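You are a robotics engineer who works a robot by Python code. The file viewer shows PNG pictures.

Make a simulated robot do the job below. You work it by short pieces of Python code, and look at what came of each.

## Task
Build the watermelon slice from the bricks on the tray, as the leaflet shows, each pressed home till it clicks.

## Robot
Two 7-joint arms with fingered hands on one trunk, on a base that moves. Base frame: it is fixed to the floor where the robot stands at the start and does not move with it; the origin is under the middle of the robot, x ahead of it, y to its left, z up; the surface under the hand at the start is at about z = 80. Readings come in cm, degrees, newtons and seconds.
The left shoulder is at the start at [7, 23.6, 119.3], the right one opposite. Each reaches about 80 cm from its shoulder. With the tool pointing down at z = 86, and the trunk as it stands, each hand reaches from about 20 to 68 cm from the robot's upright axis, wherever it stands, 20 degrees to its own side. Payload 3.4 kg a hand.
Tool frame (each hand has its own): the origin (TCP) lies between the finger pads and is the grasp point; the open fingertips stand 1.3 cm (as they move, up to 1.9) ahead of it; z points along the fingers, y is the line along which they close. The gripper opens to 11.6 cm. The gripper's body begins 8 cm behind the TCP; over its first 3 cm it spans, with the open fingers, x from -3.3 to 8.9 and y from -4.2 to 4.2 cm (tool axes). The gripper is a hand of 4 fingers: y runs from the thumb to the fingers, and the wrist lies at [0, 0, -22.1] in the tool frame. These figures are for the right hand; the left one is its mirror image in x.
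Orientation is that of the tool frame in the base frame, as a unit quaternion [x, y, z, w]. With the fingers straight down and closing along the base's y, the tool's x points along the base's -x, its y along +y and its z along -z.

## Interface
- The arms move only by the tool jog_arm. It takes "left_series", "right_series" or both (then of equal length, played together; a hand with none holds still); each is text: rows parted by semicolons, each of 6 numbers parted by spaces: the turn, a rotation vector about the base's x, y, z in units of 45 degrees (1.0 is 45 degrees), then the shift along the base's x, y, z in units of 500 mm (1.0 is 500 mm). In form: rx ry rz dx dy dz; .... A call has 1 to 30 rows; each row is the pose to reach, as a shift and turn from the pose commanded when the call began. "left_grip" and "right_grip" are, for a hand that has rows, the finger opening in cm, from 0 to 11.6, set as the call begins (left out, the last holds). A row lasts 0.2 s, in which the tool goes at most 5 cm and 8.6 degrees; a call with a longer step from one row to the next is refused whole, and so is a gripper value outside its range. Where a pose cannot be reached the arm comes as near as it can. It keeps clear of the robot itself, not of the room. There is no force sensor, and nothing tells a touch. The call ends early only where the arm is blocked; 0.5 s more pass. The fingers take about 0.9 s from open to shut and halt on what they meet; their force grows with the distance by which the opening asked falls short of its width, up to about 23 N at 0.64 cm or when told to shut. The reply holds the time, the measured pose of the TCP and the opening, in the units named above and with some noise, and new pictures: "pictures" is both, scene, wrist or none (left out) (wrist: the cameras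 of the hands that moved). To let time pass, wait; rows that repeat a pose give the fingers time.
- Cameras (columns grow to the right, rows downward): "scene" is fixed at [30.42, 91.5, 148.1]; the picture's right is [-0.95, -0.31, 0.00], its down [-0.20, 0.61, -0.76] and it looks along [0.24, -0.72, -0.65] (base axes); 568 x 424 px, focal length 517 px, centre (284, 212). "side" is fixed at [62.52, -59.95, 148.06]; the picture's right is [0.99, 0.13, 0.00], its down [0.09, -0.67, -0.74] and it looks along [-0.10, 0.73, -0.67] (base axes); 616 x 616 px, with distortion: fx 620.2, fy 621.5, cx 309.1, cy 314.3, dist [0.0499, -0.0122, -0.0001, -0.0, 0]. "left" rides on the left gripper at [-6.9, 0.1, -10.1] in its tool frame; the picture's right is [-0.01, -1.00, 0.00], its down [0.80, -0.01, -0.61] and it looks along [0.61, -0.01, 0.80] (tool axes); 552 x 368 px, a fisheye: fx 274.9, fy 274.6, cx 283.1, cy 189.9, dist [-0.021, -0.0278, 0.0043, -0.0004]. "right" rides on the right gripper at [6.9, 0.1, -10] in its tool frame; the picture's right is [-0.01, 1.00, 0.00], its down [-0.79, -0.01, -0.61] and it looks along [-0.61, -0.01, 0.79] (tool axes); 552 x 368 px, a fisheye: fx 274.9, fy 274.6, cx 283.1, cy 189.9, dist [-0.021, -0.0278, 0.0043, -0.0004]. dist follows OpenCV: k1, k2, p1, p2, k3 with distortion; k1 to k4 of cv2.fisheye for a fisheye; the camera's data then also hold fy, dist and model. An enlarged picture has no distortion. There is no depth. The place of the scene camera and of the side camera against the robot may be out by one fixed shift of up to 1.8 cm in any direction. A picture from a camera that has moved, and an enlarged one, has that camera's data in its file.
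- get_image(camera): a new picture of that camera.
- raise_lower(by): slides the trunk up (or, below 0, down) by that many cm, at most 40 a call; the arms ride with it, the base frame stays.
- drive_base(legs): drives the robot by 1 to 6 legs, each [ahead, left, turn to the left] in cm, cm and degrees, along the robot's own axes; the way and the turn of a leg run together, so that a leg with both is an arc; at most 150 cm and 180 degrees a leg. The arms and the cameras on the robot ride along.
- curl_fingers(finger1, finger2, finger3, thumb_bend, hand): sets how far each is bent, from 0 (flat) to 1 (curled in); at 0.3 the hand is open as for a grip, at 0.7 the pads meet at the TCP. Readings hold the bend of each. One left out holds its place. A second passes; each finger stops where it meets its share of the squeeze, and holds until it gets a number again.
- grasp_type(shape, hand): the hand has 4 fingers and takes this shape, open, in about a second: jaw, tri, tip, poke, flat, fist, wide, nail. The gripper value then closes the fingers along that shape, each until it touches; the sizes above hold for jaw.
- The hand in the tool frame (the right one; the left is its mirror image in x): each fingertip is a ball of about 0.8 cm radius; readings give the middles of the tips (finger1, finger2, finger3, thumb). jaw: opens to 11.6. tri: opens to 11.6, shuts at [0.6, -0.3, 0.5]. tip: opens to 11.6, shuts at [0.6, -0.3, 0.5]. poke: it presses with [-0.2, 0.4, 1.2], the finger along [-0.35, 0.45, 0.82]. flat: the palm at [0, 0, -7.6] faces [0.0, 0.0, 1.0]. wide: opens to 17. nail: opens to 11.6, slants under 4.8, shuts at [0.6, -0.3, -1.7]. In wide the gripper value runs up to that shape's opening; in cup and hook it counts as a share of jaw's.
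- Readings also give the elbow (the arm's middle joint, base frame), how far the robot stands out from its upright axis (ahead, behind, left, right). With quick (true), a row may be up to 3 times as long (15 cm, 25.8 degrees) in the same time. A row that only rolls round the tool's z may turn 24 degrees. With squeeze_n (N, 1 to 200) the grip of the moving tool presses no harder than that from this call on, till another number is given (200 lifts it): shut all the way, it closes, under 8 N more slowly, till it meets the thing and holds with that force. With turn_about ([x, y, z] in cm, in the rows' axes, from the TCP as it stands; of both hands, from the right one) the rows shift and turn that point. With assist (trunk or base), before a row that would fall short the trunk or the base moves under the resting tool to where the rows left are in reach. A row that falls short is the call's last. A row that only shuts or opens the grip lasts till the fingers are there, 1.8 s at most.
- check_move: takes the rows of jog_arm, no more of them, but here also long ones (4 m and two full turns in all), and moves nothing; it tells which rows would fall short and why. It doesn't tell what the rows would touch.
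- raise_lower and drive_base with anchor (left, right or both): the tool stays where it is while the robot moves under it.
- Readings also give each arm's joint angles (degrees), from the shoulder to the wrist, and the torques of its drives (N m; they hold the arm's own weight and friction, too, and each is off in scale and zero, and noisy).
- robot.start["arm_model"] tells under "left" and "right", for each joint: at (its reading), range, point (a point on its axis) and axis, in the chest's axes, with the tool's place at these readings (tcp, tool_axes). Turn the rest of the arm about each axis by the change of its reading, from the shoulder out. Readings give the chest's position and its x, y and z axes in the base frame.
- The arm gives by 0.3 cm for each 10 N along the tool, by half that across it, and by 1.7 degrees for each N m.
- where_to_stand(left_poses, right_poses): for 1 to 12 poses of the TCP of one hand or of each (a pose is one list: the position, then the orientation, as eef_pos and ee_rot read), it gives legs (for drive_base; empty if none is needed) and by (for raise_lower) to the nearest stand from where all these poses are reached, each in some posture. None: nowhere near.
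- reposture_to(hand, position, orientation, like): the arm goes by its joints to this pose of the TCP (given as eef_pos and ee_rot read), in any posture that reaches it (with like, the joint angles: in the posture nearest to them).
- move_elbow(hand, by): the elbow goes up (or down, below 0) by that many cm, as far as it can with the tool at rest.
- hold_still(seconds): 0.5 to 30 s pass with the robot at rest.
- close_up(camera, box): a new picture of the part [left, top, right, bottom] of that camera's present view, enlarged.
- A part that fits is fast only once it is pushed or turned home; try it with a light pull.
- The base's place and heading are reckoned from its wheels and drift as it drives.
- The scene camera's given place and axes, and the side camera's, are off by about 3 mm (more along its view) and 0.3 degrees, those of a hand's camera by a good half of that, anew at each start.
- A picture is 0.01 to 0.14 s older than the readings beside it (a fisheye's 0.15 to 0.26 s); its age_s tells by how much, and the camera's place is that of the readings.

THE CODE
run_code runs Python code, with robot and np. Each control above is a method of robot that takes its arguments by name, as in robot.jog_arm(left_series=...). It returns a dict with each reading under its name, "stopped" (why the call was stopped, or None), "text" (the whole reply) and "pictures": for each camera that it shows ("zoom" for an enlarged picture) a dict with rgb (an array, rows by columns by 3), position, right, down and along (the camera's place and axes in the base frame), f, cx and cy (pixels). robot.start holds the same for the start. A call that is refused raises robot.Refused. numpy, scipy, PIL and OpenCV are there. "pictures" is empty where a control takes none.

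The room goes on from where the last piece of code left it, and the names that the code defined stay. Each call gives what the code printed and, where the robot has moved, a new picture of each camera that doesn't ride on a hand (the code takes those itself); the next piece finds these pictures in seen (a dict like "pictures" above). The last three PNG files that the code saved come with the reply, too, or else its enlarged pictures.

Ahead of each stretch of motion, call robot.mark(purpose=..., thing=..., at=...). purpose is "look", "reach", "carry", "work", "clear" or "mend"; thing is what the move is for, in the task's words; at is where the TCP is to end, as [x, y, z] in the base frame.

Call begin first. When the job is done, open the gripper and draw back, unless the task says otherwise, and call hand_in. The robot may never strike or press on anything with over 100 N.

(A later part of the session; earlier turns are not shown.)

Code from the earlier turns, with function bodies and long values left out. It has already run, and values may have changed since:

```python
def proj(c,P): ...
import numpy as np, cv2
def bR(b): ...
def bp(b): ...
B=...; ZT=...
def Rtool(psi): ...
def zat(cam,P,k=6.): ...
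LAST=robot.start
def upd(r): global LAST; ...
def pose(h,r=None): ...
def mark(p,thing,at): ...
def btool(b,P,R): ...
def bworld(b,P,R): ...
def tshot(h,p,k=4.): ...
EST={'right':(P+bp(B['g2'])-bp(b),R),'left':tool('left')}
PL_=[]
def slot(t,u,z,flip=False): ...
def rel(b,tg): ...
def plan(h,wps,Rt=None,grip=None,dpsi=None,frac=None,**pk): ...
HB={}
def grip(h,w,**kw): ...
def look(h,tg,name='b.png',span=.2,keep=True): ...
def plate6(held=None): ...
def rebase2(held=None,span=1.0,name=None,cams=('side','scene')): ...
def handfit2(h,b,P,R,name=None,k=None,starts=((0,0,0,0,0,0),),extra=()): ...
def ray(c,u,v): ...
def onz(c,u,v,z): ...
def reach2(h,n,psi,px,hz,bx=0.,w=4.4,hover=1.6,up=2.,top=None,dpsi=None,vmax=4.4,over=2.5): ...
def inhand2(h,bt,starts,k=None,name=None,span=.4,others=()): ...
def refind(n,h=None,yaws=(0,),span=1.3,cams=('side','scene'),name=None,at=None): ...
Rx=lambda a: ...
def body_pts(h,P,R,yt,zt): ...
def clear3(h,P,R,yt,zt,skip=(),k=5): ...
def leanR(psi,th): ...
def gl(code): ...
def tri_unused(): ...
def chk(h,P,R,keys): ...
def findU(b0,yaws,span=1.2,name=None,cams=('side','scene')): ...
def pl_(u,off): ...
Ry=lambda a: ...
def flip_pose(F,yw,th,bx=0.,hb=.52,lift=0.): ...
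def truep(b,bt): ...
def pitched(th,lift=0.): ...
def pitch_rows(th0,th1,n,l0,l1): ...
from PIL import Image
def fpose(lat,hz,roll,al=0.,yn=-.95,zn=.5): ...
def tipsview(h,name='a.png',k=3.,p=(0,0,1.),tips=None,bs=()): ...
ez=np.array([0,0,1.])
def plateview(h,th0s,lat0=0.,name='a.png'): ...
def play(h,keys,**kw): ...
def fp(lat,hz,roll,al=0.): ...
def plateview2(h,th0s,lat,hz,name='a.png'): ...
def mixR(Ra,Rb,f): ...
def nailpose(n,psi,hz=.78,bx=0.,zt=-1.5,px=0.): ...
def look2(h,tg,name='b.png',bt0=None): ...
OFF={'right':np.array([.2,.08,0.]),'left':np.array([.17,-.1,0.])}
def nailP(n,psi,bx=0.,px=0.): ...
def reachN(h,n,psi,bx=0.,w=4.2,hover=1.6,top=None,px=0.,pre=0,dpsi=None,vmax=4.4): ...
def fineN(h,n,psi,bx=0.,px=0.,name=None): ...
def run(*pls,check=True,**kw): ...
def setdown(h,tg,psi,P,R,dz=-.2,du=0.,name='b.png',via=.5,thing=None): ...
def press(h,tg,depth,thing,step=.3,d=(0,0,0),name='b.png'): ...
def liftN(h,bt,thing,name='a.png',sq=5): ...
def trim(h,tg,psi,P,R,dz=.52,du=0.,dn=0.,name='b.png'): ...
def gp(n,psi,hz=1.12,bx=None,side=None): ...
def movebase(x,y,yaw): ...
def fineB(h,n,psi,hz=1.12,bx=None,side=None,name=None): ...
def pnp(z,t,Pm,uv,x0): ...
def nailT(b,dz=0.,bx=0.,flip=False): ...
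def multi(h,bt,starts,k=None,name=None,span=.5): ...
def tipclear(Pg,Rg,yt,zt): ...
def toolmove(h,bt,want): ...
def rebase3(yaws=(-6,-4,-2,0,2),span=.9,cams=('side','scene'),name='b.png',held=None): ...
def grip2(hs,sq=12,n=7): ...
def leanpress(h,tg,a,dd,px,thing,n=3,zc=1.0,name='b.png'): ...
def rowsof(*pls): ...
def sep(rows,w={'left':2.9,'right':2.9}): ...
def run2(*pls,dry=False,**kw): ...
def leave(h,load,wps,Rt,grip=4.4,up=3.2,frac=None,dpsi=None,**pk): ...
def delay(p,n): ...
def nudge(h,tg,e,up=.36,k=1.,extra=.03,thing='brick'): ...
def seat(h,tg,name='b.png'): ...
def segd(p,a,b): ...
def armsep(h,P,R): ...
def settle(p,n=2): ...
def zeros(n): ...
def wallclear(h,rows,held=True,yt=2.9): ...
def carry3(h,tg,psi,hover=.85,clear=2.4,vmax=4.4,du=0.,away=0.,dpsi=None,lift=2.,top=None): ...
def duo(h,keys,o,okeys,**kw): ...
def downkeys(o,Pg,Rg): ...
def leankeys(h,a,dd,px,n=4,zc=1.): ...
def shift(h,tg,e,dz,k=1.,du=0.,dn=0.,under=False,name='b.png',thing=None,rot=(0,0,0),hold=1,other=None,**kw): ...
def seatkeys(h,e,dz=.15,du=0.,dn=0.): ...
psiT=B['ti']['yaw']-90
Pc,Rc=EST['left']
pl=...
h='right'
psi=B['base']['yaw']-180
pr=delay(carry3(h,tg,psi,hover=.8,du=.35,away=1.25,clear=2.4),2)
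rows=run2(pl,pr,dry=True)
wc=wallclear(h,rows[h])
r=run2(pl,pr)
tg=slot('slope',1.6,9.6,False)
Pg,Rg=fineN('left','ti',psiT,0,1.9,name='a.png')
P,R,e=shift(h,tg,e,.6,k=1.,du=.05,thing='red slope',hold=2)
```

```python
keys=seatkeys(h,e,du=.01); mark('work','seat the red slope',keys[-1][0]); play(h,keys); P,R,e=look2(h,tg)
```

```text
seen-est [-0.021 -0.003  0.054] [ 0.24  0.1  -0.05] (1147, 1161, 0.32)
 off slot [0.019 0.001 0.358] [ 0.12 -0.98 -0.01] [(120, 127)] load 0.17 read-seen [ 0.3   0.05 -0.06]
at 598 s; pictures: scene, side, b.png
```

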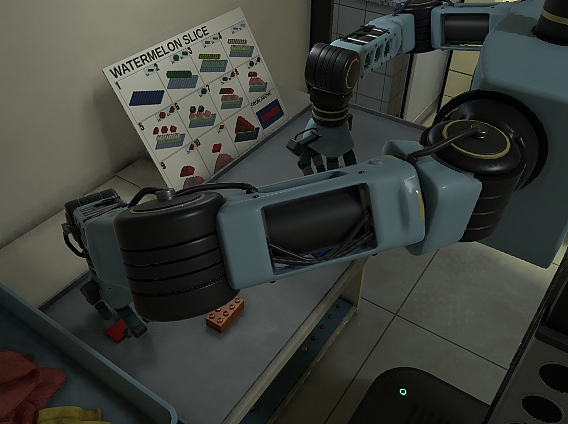

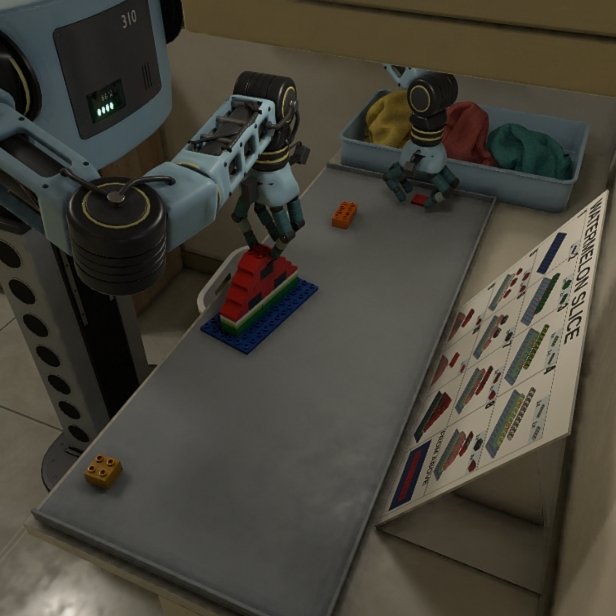

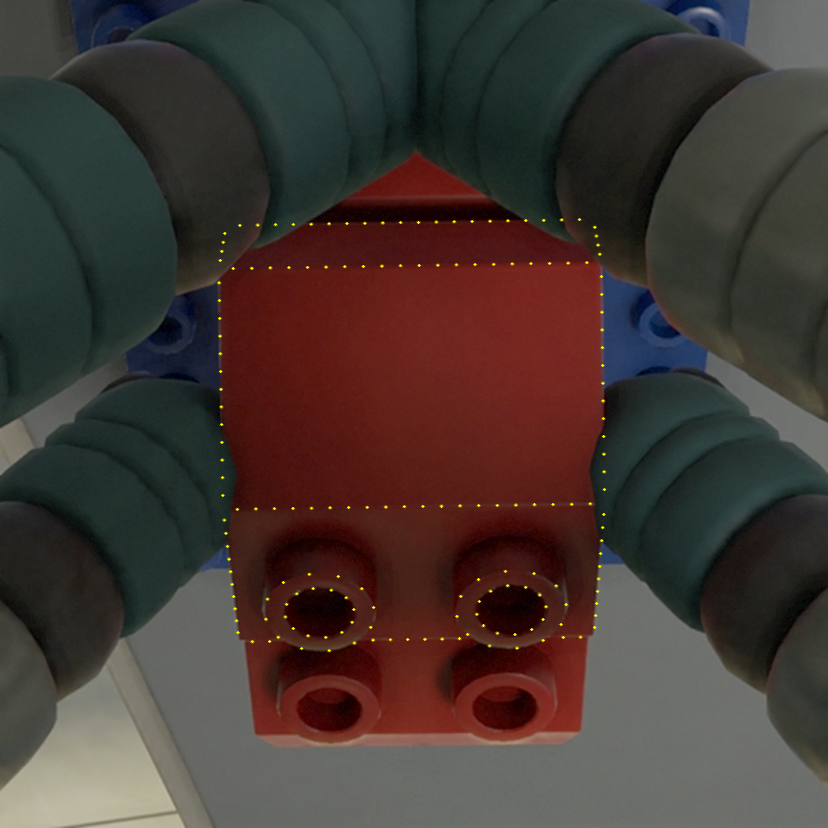

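```python
P,R,e=leanpress(h,tg,3.5,1.05,-1.9,'red slope',n=4)
nb=PL_[-1]; b=handfit2(h,nb,P,R); print('neighbour',*rel(b,nb),b['q'])
z=zat('side',bp(tg)+[0,0,0],6); Image.fromarray(np.clip(z['rgb']*1.8,0,255).astype(np.uint8)).resize((1100,1100)).save('a.png')
```

```text
[[1.87, 0.62, 0.34], [-1.88, 2.1, 0.39], [-1.92, -2.14, 0.41], [1.87, -0.45, 0.34]] [4.43, -0.8, -0.01, 0.01, -0.38, 1.4, 0.08]
 seen-est [-0.016 -0.037  0.009] [ 0.65 -0.26 -0.1 ] (1131, 1146, 0.36)
 off slot [-0.006  0.003  0.039] [ 0.09 -0.64 -0.13] [(135, 146)] load 0.73 read-seen [ 0.29  0.09 -0.02]
neighbour [-0.081  0.007 -0.038] [-0.28  0.47  0.12] [(57, 62)]
at 602 s; pictures: scene, side, b.png, a.png
```

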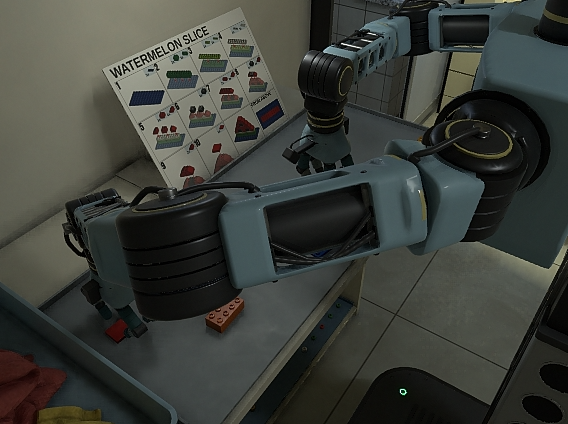

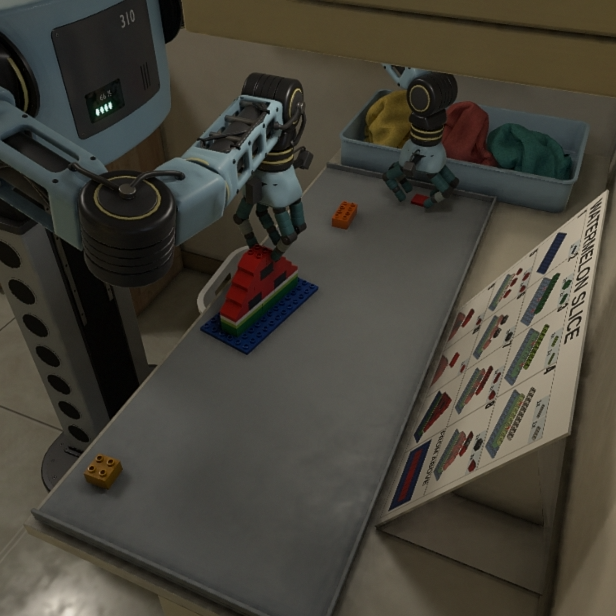

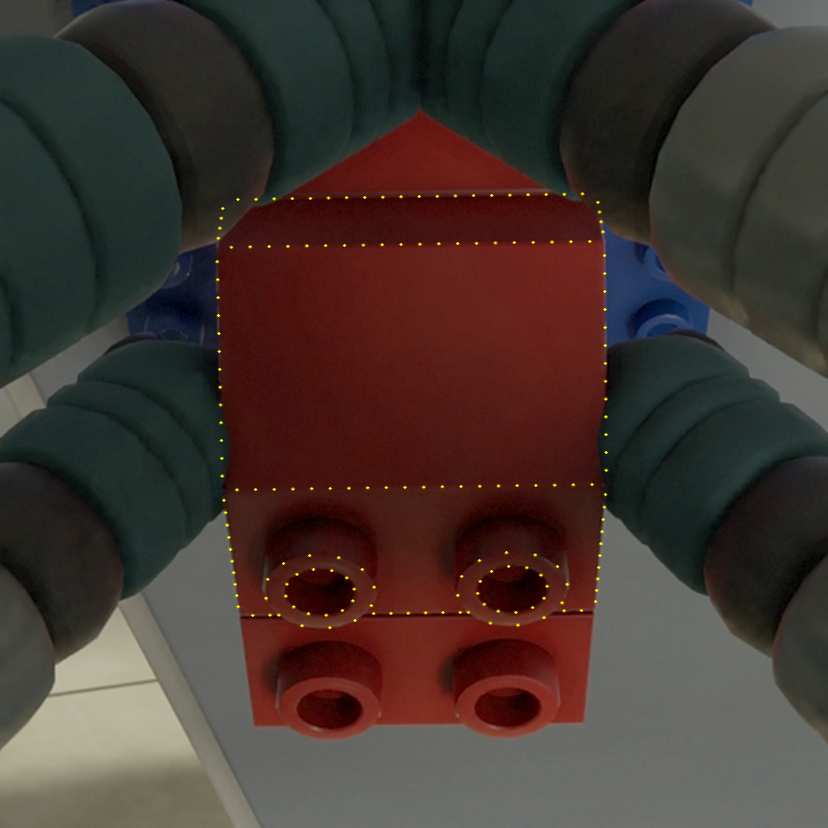

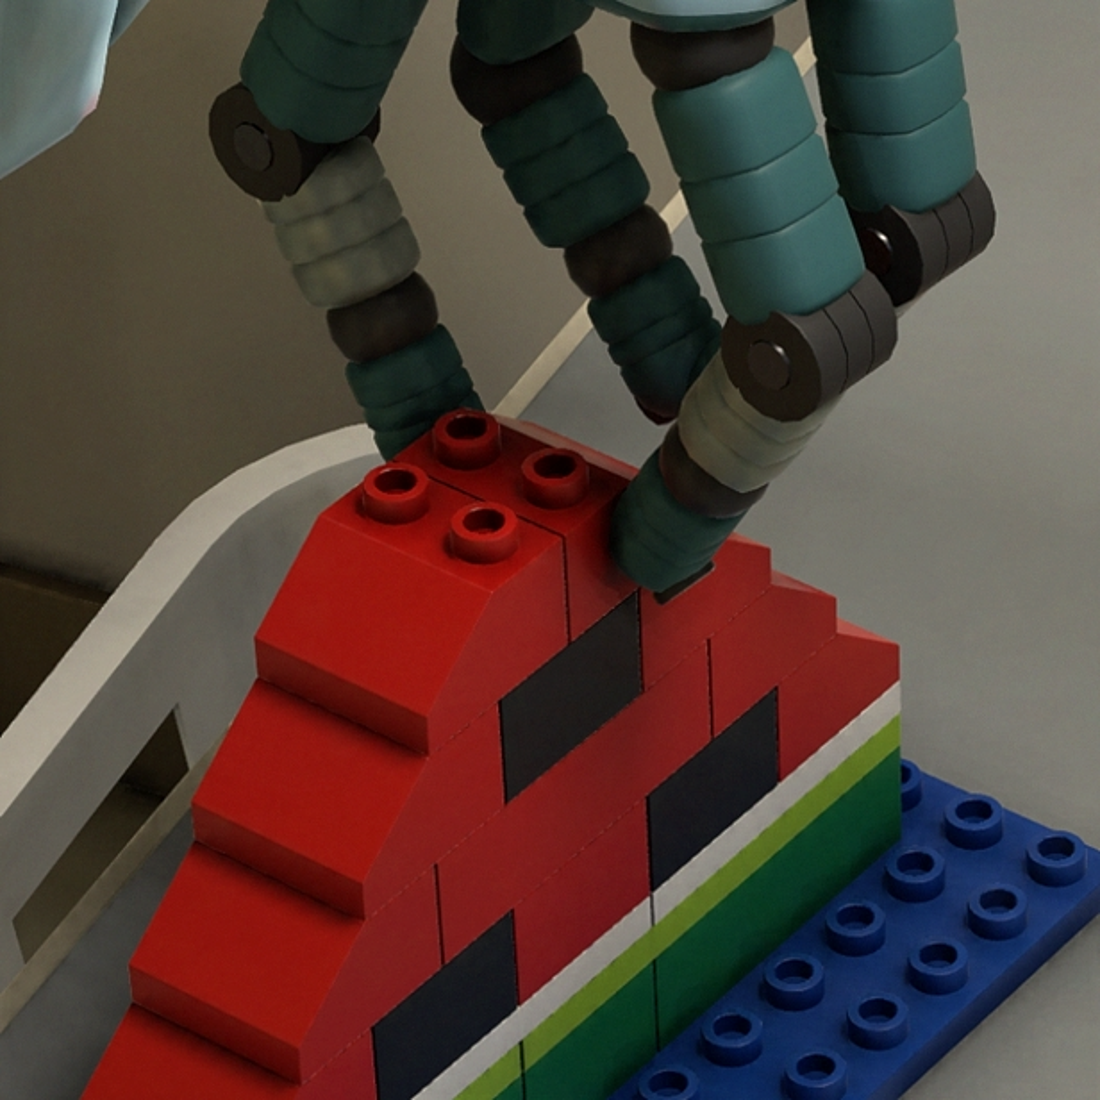

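```python
PL_.append(dict(tg)); B.pop('sB')
Pc,Rc=EST['right']; rest=np.array([38.,-14.,97.5])
pr=leave('right',.73,[rest],Rtool(-155),up=3.6,grip=4.6); pr['post']=0
PgT,RgT=Pg,Rg
pl=settle(plan('left',[PgT+ez*.5,PgT],RgT,vmax=.6),1)
pl=delay(pl,6)
rows=run2(pl,pr,dry=True); print(wallclear('right',rows['right'],held=False))
for (w,d),(w2,d2) in zip(rows['left'],rows['right']): print((EST['left'][0]+d).round(2),np.degrees(w).round(2),(EST['right'][0]+d2).round(1),np.degrees(w2).round(1))
```

```text
12 rows, sep [22.5, 22.7, 23.6, 26.5, 30.1, 34.0, 38.1, 42.4, 46.8, 51.3, 55.1, 56.5] every row is in reach
left fingertips at the last pose, as now bent (base frame): [[72.7, 46.2, 81.6], [74.1, 49.8, 81.6], [69.0, 51.7, 81.5], [67.8, 48.1, 81.4]]
right fingertips at the last pose, as now bent (base frame): [[40.2, -13.6, 97.1], [37.4, -16.6, 97.1], [35.6, -12.8, 97.2], [39.7, -12.6, 97.2]]
[0.53, 0.53, 0.53, 1.28, 1.67, 1.99, 4.54, 7.11, 9.0, 9.0, 9.0, 9.0]
[70.59 49.02 81.69] [0. 0. 0.] [47.  17.2 91.6] [0. 0. 0.]
[70.59 49.02 81.69] [0. 0. 0.] [47.  17.2 92. ] [0. 0. 0.]
[70.59 49.02 81.69] [0. 0. 0.] [47.  17.2 94.3] [ 0. -0. -0.]
[70.59 49.02 81.69] [0. 0. 0.] [46.2 14.5 95.8] [ 0.2 -0.2 -3.2]
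[70.59 49.02 81.69] [0. 0. 0.] [45.1 10.5 96. ] [ 0.6 -0.6 -7.9]
[70.59 49.02 81.69] [0. 0. 0.] [43.9  6.5 96.3] [  0.9  -0.9 -12.7]
[70.6  49.03 81.45] [ 0.05 -0.04 -0.04] [42.8  2.5 96.5] [  1.3  -1.2 -17.4]
[70.63 49.04 81.01] [ 0.14 -0.1  -0.11] [41.6 -1.5 96.7] [  1.6  -1.5 -22.1]
[70.64 49.05 80.56] [ 0.2  -0.14 -0.16] [40.5 -5.4 97. ] [  1.9  -1.9 -26.8]
[70.65 49.05 80.19] [ 0.23 -0.16 -0.18] [39.3 -9.4 97.2] [  2.3  -2.2 -31.5]
[70.65 49.05 80.06] [ 0.24 -0.17 -0.19] [ 38.3 -12.8  97.4] [  2.6  -2.5 -35.5]
[70.65 49.05 80.06] [ 0.24 -0.17 -0.19] [ 38.  -14.   97.5] [  2.7  -2.6 -37. ]
at 604 s; pictures: scene, side
```

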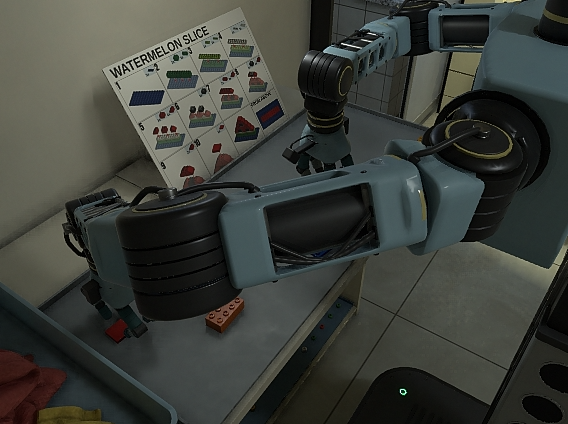

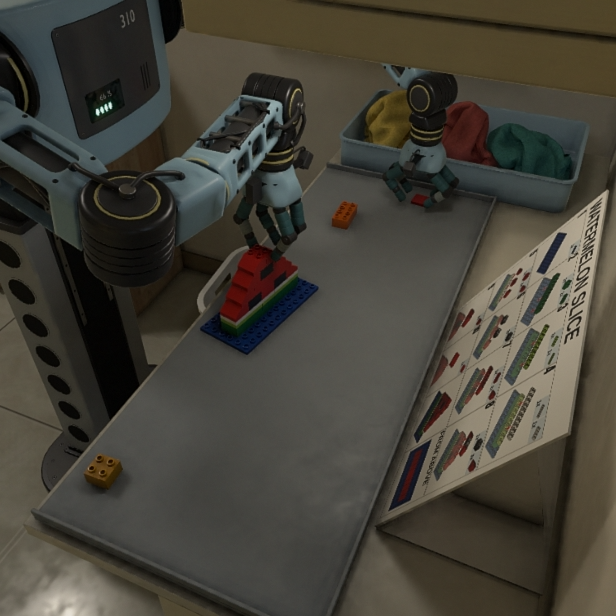

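```python
mark('reach','red tile',PgT)
r=run2(pl,pr); print(r['left_fingertips'])
btL=btool(B['ti'],*EST['left'])
r=grip('left',0,squeeze_n=5)
z0=robot.get_image(camera='left')['pictures']['left']['rgb']
Pc,Rc=EST['left']; mark('carry','red tile',Pc+ez*1.8)
r=play('left',[(Pc+ez*d,Rc) for d in(.6,1.3,1.8)]); print(r['left_fingertips'],r['left_gripper_width'])
HB['left']=inhand2('left',btL,[(0,0,0),(0,0,.4),(0,0,1.7)],name='a.png')
Image.fromarray(z0[90:290,183:383]).resize((800,800),Image.LANCZOS).save('c.png')
z=zat('side',bp(B['ti'])+ez*1.5,6); Image.fromarray(np.clip(z['rgb']*1.6,0,255).astype(np.uint8)).resize((1000,1000)).save('b.png')
```

```text
left 12 rows t=608.1 sep 22.5 read-est [ 0.15 -0.19  0.16] [-0.24  0.17  0.22] w 4.16
right 12 rows t=608.1 sep 22.5 read-est [ 0.01  0.31 -0.01] [0.31 0.19 0.07] w 4.69
[[-1.94, 2.7, -1.52], [1.95, 2.65, -1.44], [1.94, -2.7, -1.48], [-1.98, -2.7, -1.5]]
left grip 0 -> 2.42 t 608.9 [[-1.93, 2.01, -1.71], [1.87, 2.14, -1.66], [1.91, -2.09, -1.69], [-1.83, -2.0, -1.7]]
[[-1.85, 0.7, -1.83], [1.83, 1.87, -1.97], [1.95, -1.83, -1.92], [-1.79, -0.62, -1.88]] 0.57
 held [ 1.956 -0.053  0.879] [-0.21  0.48  0.28] [(37, 37)]
  tips on brick [[0.78, -3.78, 2.74], [1.93, -0.09, 2.84], [-1.77, 0.01, 2.81], [-0.54, -3.72, 2.79]]
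at 610 s; pictures: scene, side, a.png, c.png, b.png
```

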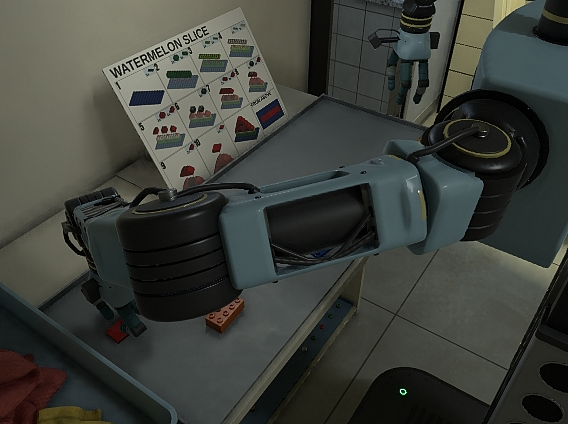

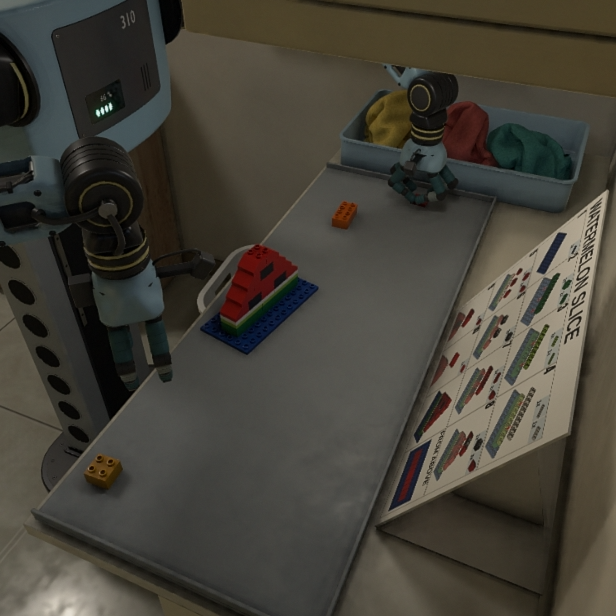

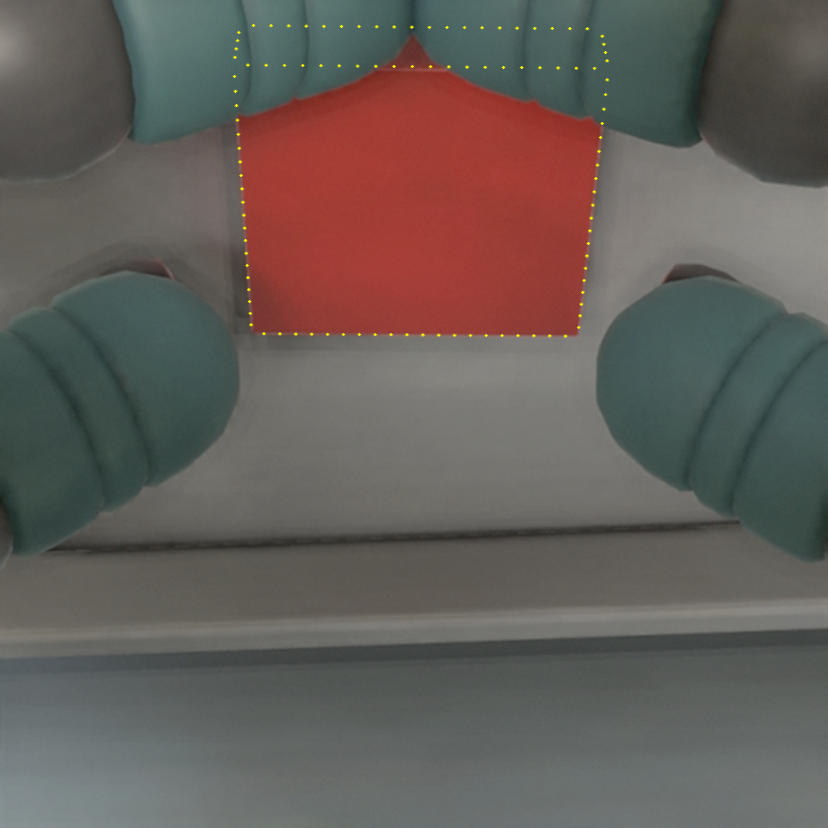

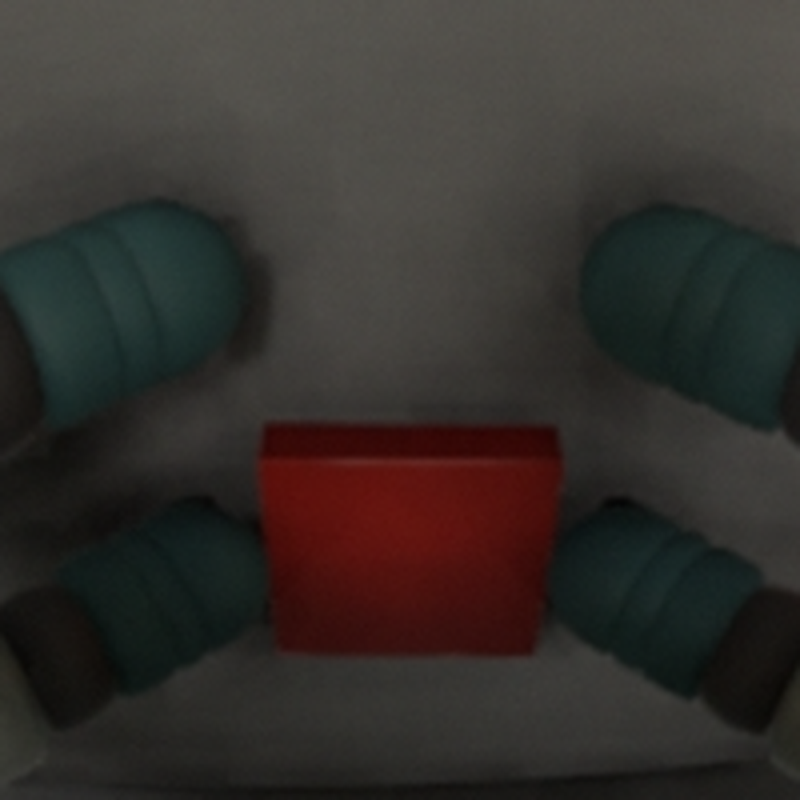

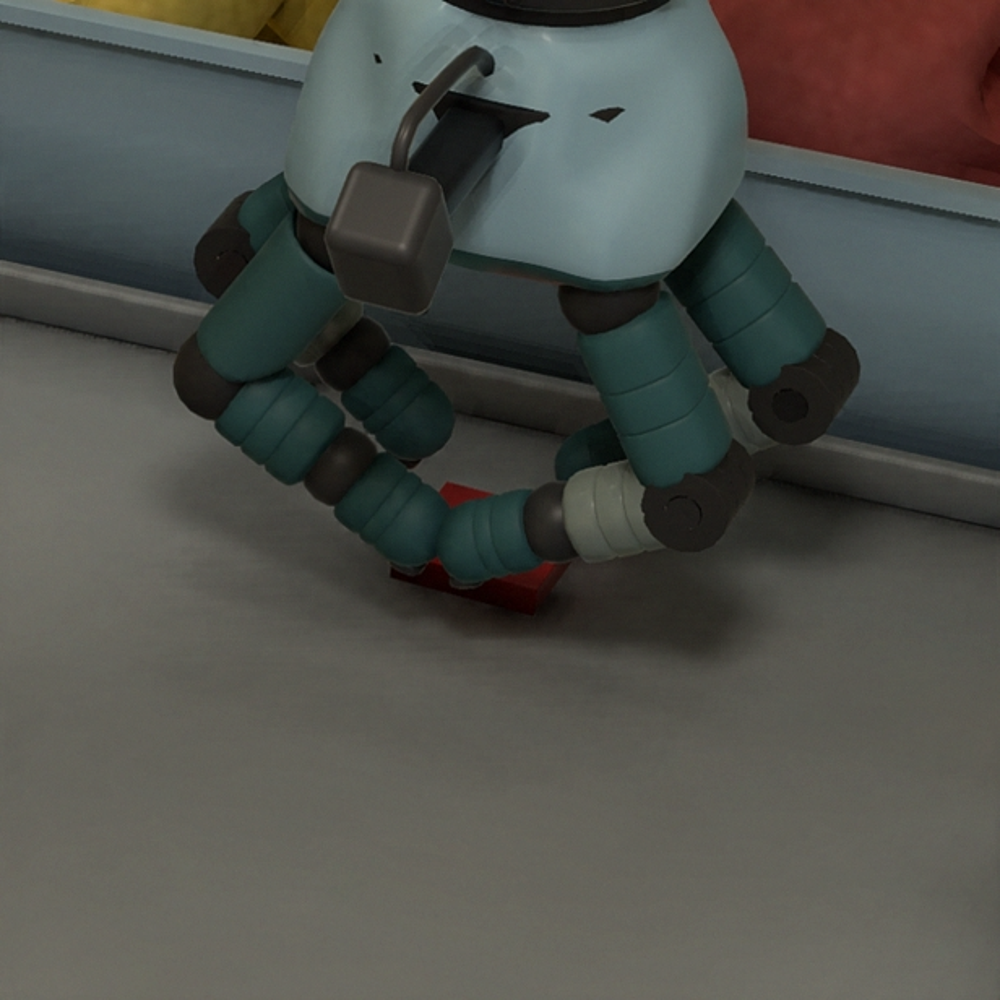

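```python
Pc,Rc=EST['left']
c=Pc+Rc@[1.9,0,-1.3]
z=zat('scene',c,8); Image.fromarray(np.clip(z['rgb']*2.2,0,255).astype(np.uint8)).resize((1136,848),Image.LANCZOS).save('a.png'); zS=z
z=zat('side',Pc+Rc@[0,0,-1.3],11); Image.fromarray(np.clip(z['rgb']*2.2,0,255).astype(np.uint8)).resize((1100,1100),Image.LANCZOS).save('b.png'); zD=z
z=tshot('left',np.array([1.9,0,-1.3]),3.5); Image.fromarray(np.clip(z['rgb']*1.6,0,255).astype(np.uint8)).resize((1104,1104),Image.LANCZOS).save('c.png'); zH=z
```

```text
at 610 s; pictures: a.png, b.png, c.png
```

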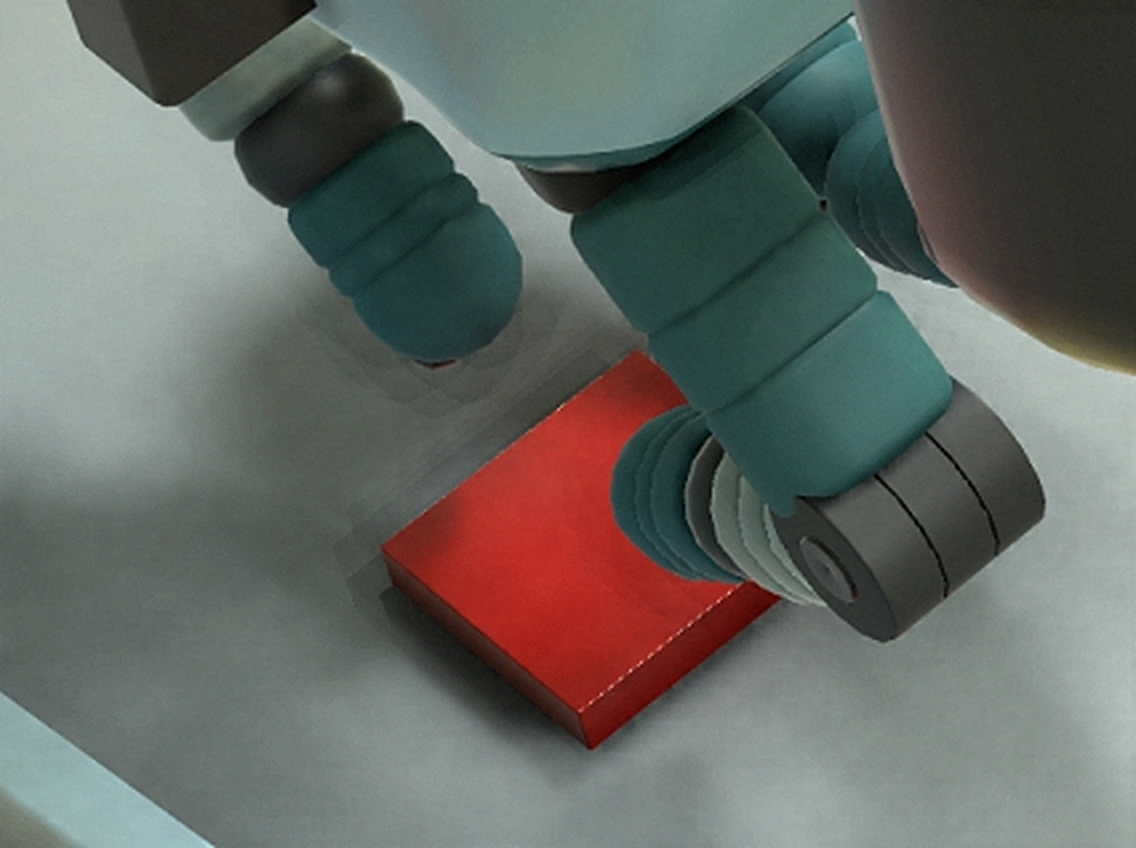

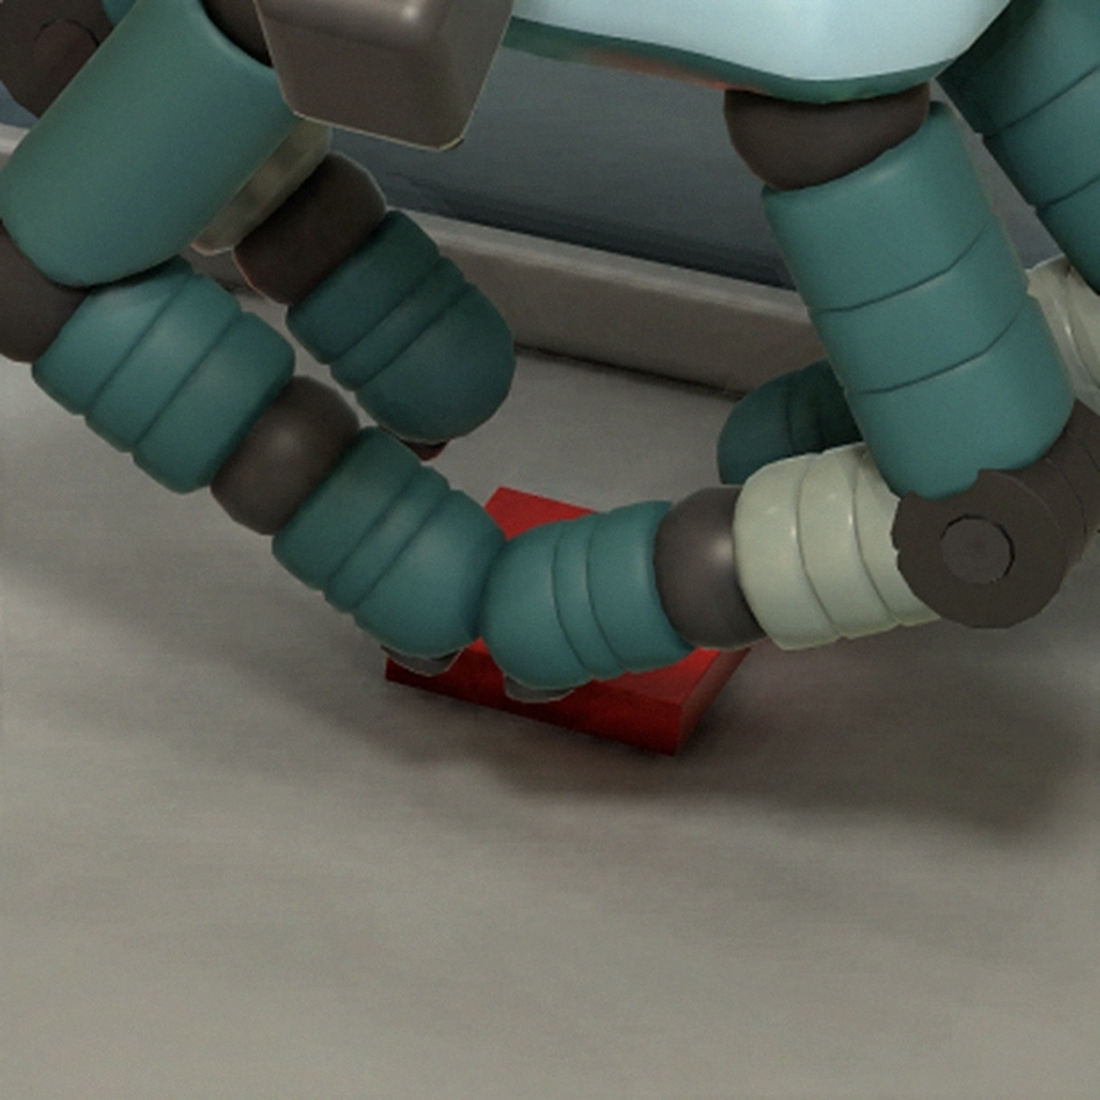

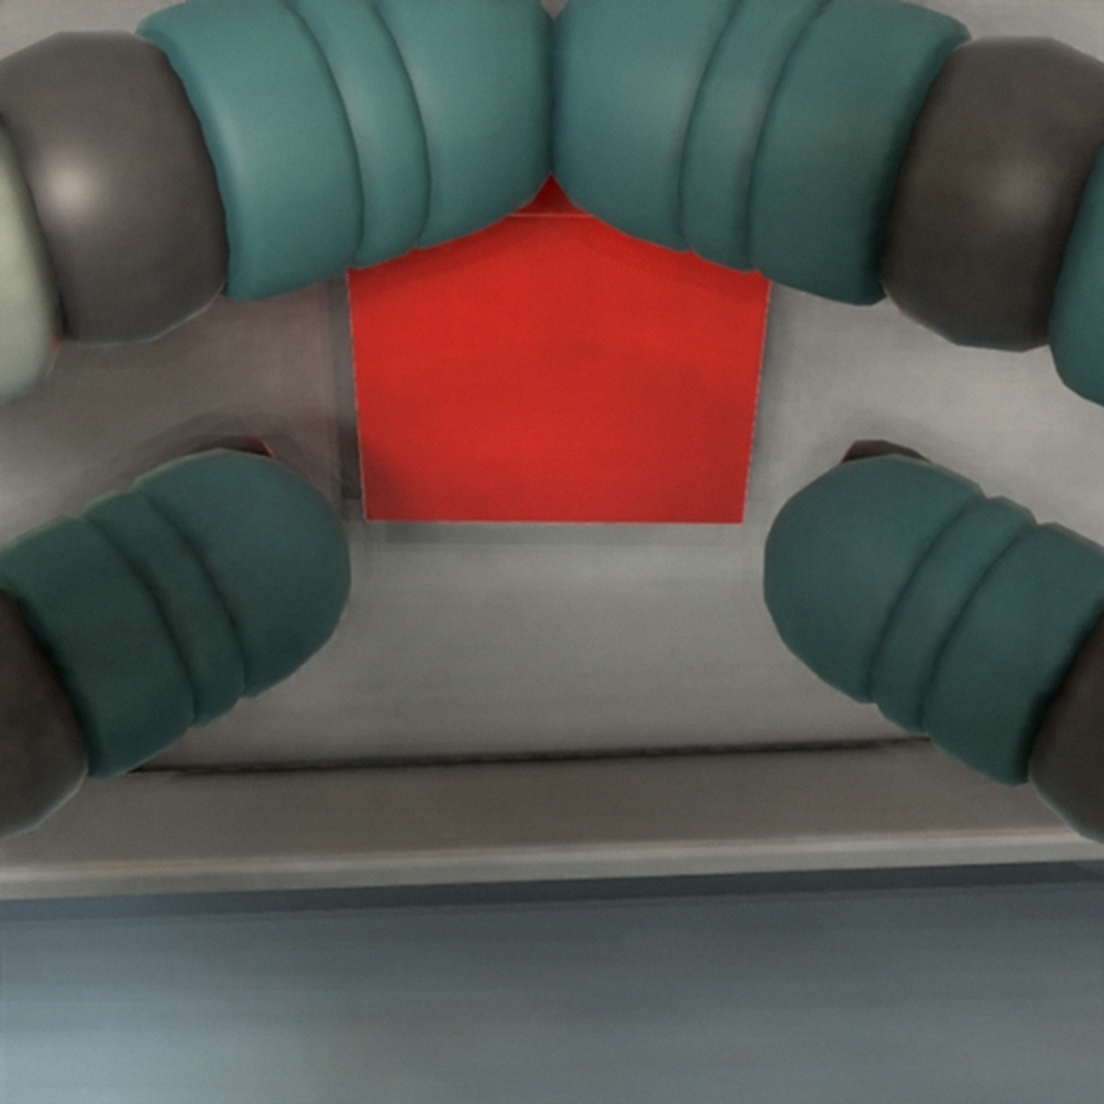

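```python
r=robot.get_image(camera='left'); print(r.keys()); print(r.get('left_fingertips'),r.get('left_bend'),r.get('left_gripper_width'))
print(LAST['left_bend'])
print({k:(v if k not in('rgb',) and not hasattr(v,'shape') or np.size(v)<10 else None) for k,v in zH.items()})
s=1104/zH['rgb'].shape[1]
for t in LAST['left_fingertips']: print(proj(zH,np.array(t))*s)
```

```text
dict_keys(['stopped', 'text', 'taken', 'pictures'])
None None None
[0.76, 0.68, 0.68, 0.55]
{'position': array([ -6.87,   0.13, -10.  ]), 'right': array([-0.009, -1.   ,  0.001]), 'down': array([ 0.795, -0.007, -0.607]), 'along': array([ 0.607, -0.005,  0.795]), 'f': 868.2, 'cx': 270.8, 'cy': 138.6, 'age_s': 0.209, 'rgb': None, '_im': None}
[[430.896 100.85 ]]
[[271.83  580.181]]
[[819.894 590.468]]
[[671.062 116.886]]
at 610 s; pictures: none, as the robot has not moved
```

```python
r=upd(robot.hold_still(seconds=.5)); print(r['left_fingertips'],r['left_bend'],r['left_gripper_width'],r['left_eef_pos'])
z=tipsview('left',name='a.png',k=3.5,p=(1.9,0,-1.3))
print(zD.keys(), zD['position'],zD['f'],zD['rgb'].shape)
```

```text
[[-1.94, 0.72, -1.57], [1.91, 1.27, -1.75], [1.88, -1.33, -1.81], [-1.84, -0.61, -1.52]] [0.75, 0.72, 0.72, 0.56] 0.02 [70.84, 48.87, 81.8]
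dict_keys(['position', 'right', 'down', 'along', 'f', 'cx', 'cy', 'age_s', 'rgb']) [ 63.202 -60.339 148.826] 6843.7 (616, 616, 3)
at 611 s; pictures: scene, side, a.png
```

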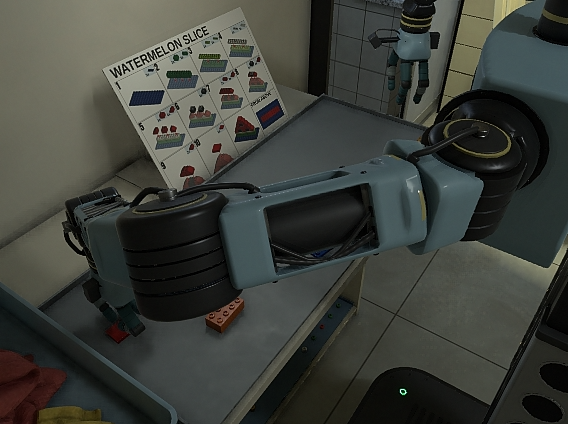

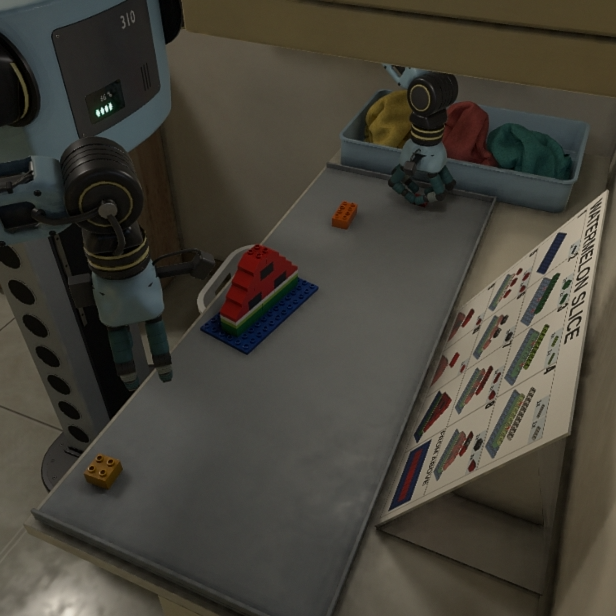

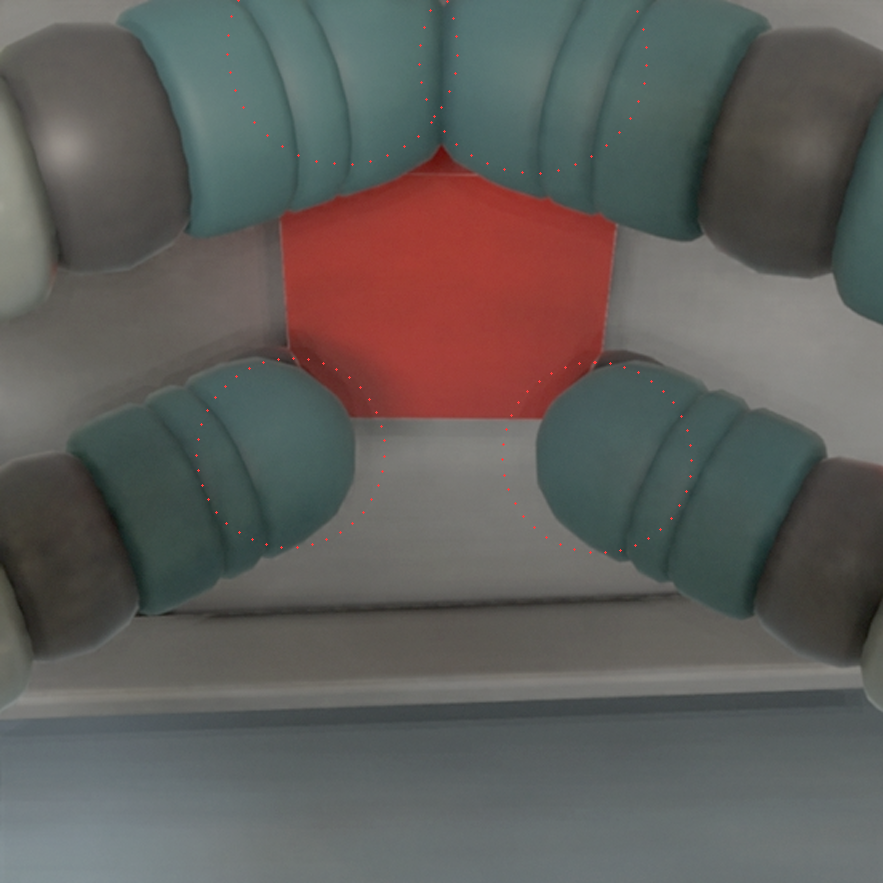

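```python
Pc,Rc=EST['left']; P2=PgT.copy(); P2[2]=ZT-.47; P2[:2]+= (Rc@[.04,-.03,0])[:2]
mark('mend','red tile',P2)
r=play('left',[(Pc+(P2-Pc)*f,Rc) for f in(.05,.3,.7,1,1)],left_grip=3.8); print(r['left_fingertips'],r['left_gripper_width'],r['left_eef_pos'])
btL=btool(B['ti'],*EST['left'])
z1=tshot('left',np.array([1.9,0,-1.]),3.5)
r=grip('left',0,squeeze_n=5)
for i in range(4):
    r=upd(robot.hold_still(seconds=.5)); t=np.array(r['left_fingertips']); print(r['time_s'],t.tolist(),r['left_gripper_width'],r['left_eef_pos'])
    if r['left_gripper_width']<1. and i>=2: break
b1=inhand2('left',btL,[(0,0,0)],name='a.png',span=.25)
z=zat('side',bp(B['ti'])+ez*.5,9); Image.fromarray(np.clip(z['rgb']*2.,0,255).astype(np.uint8)).resize((1000,1000)).save('b.png')
```

```text
[[-1.88, 2.59, -1.59], [1.89, 2.6, -1.57], [1.91, -2.59, -1.59], [-1.88, -2.64, -1.66]] 3.77 [70.84, 48.84, 80.37]
left grip 0 -> 0.66 t 618.0 [[-1.9, 0.6, -1.94], [1.85, 1.72, -1.76], [1.95, -1.89, -1.66], [-1.98, -0.67, -1.93]]
618.6 [[-1.9, 0.6, -1.94], [1.85, 1.72, -1.76], [1.95, -1.89, -1.66], [-1.98, -0.67, -1.93]] 0.66 [70.84, 48.96, 80.52]
619.1 [[-1.9, 0.6, -1.94], [1.85, 1.72, -1.76], [1.95, -1.89, -1.66], [-1.98, -0.67, -1.93]] 0.66 [70.84, 48.96, 80.52]
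619.6 [[-1.9, 0.6, -1.94], [1.85, 1.72, -1.76], [1.95, -1.89, -1.66], [-1.98, -0.67, -1.93]] 0.66 [70.84, 48.96, 80.52]
 held [ 1.814 -0.085 -0.437] [ 0.2   0.15 -0.09] [(48, 48)]
  tips on brick [[0.67, -3.71, 1.52], [1.8, 0.04, 1.33], [-1.81, 0.14, 1.22], [-0.6, -3.79, 1.5]]
at 620 s; pictures: scene, side, a.png, b.png
```

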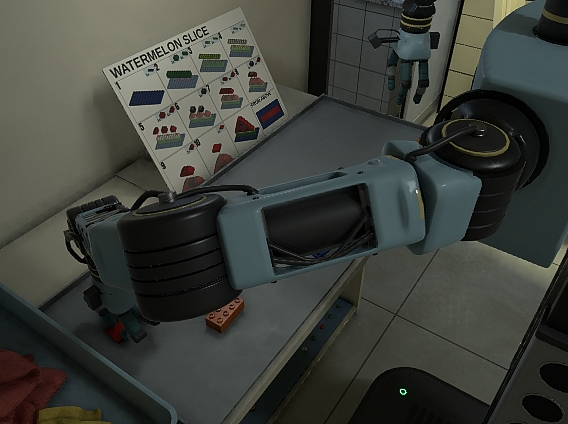

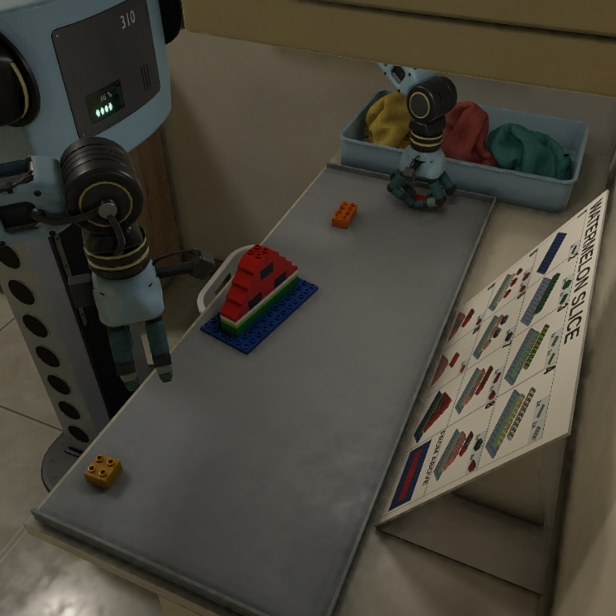

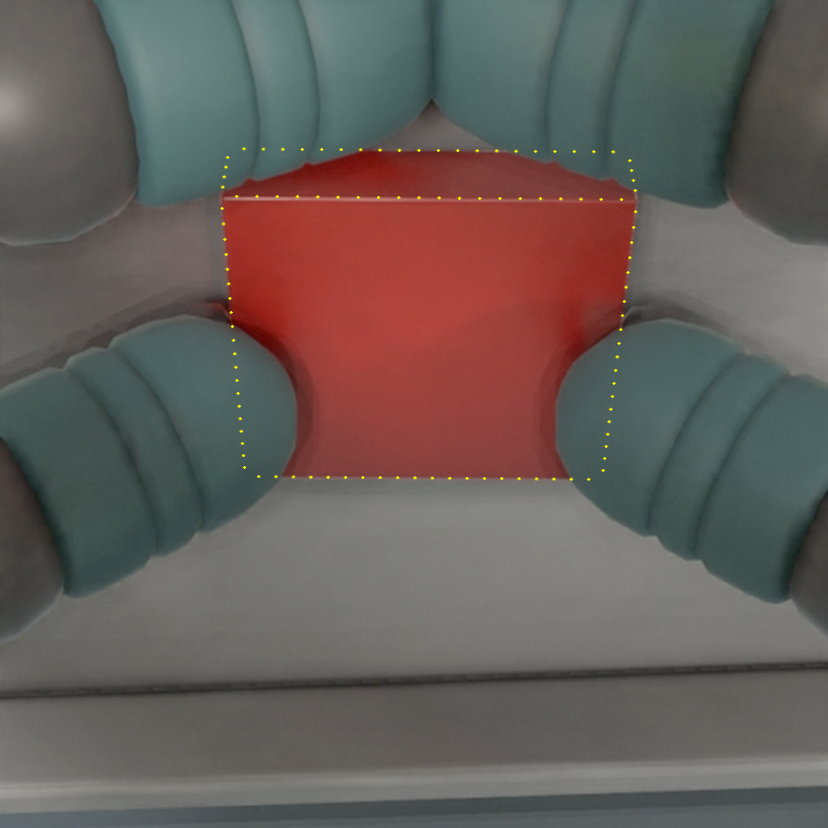

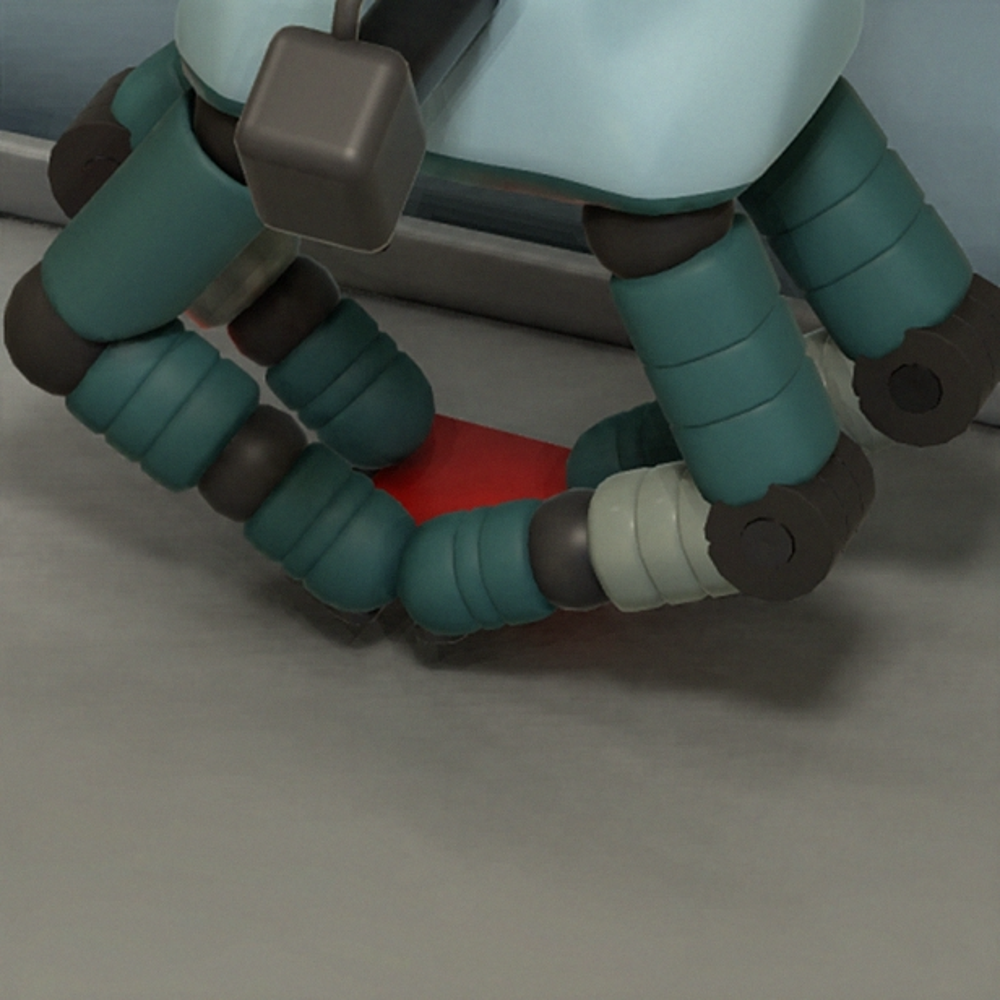

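```python
Pc,Rc=EST['left']; mark('carry','red tile',Pc+ez*1.6)
r=play('left',[(Pc+ez*d,Rc) for d in(.5,1.2,1.6,1.6)]); print(r['left_fingertips'],r['left_gripper_width'])
HB['left']=inhand2('left',b1,[(0,0,0),(0,0,.3),(0,0,1.6)],name='a.png')
z=zat('scene',bp(B['ti'])+ez*1.8,8); Image.fromarray(np.clip(z['rgb']*2.,0,255).astype(np.uint8)).resize((1136,848)).save('b.png')
```

```text
[[-1.9, 0.6, -1.94], [1.85, 1.72, -1.76], [1.95, -1.89, -1.66], [-1.98, -0.67, -1.93]] 0.66
 held [ 1.837 -0.096 -0.428] [ 0.13 -0.42 -0.11] [(46, 49)]
  tips on brick [[0.69, -3.75, 1.49], [1.81, -0.0, 1.34], [-1.8, 0.11, 1.23], [-0.58, -3.83, 1.47]]
at 622 s; pictures: scene, side, a.png, b.png
```

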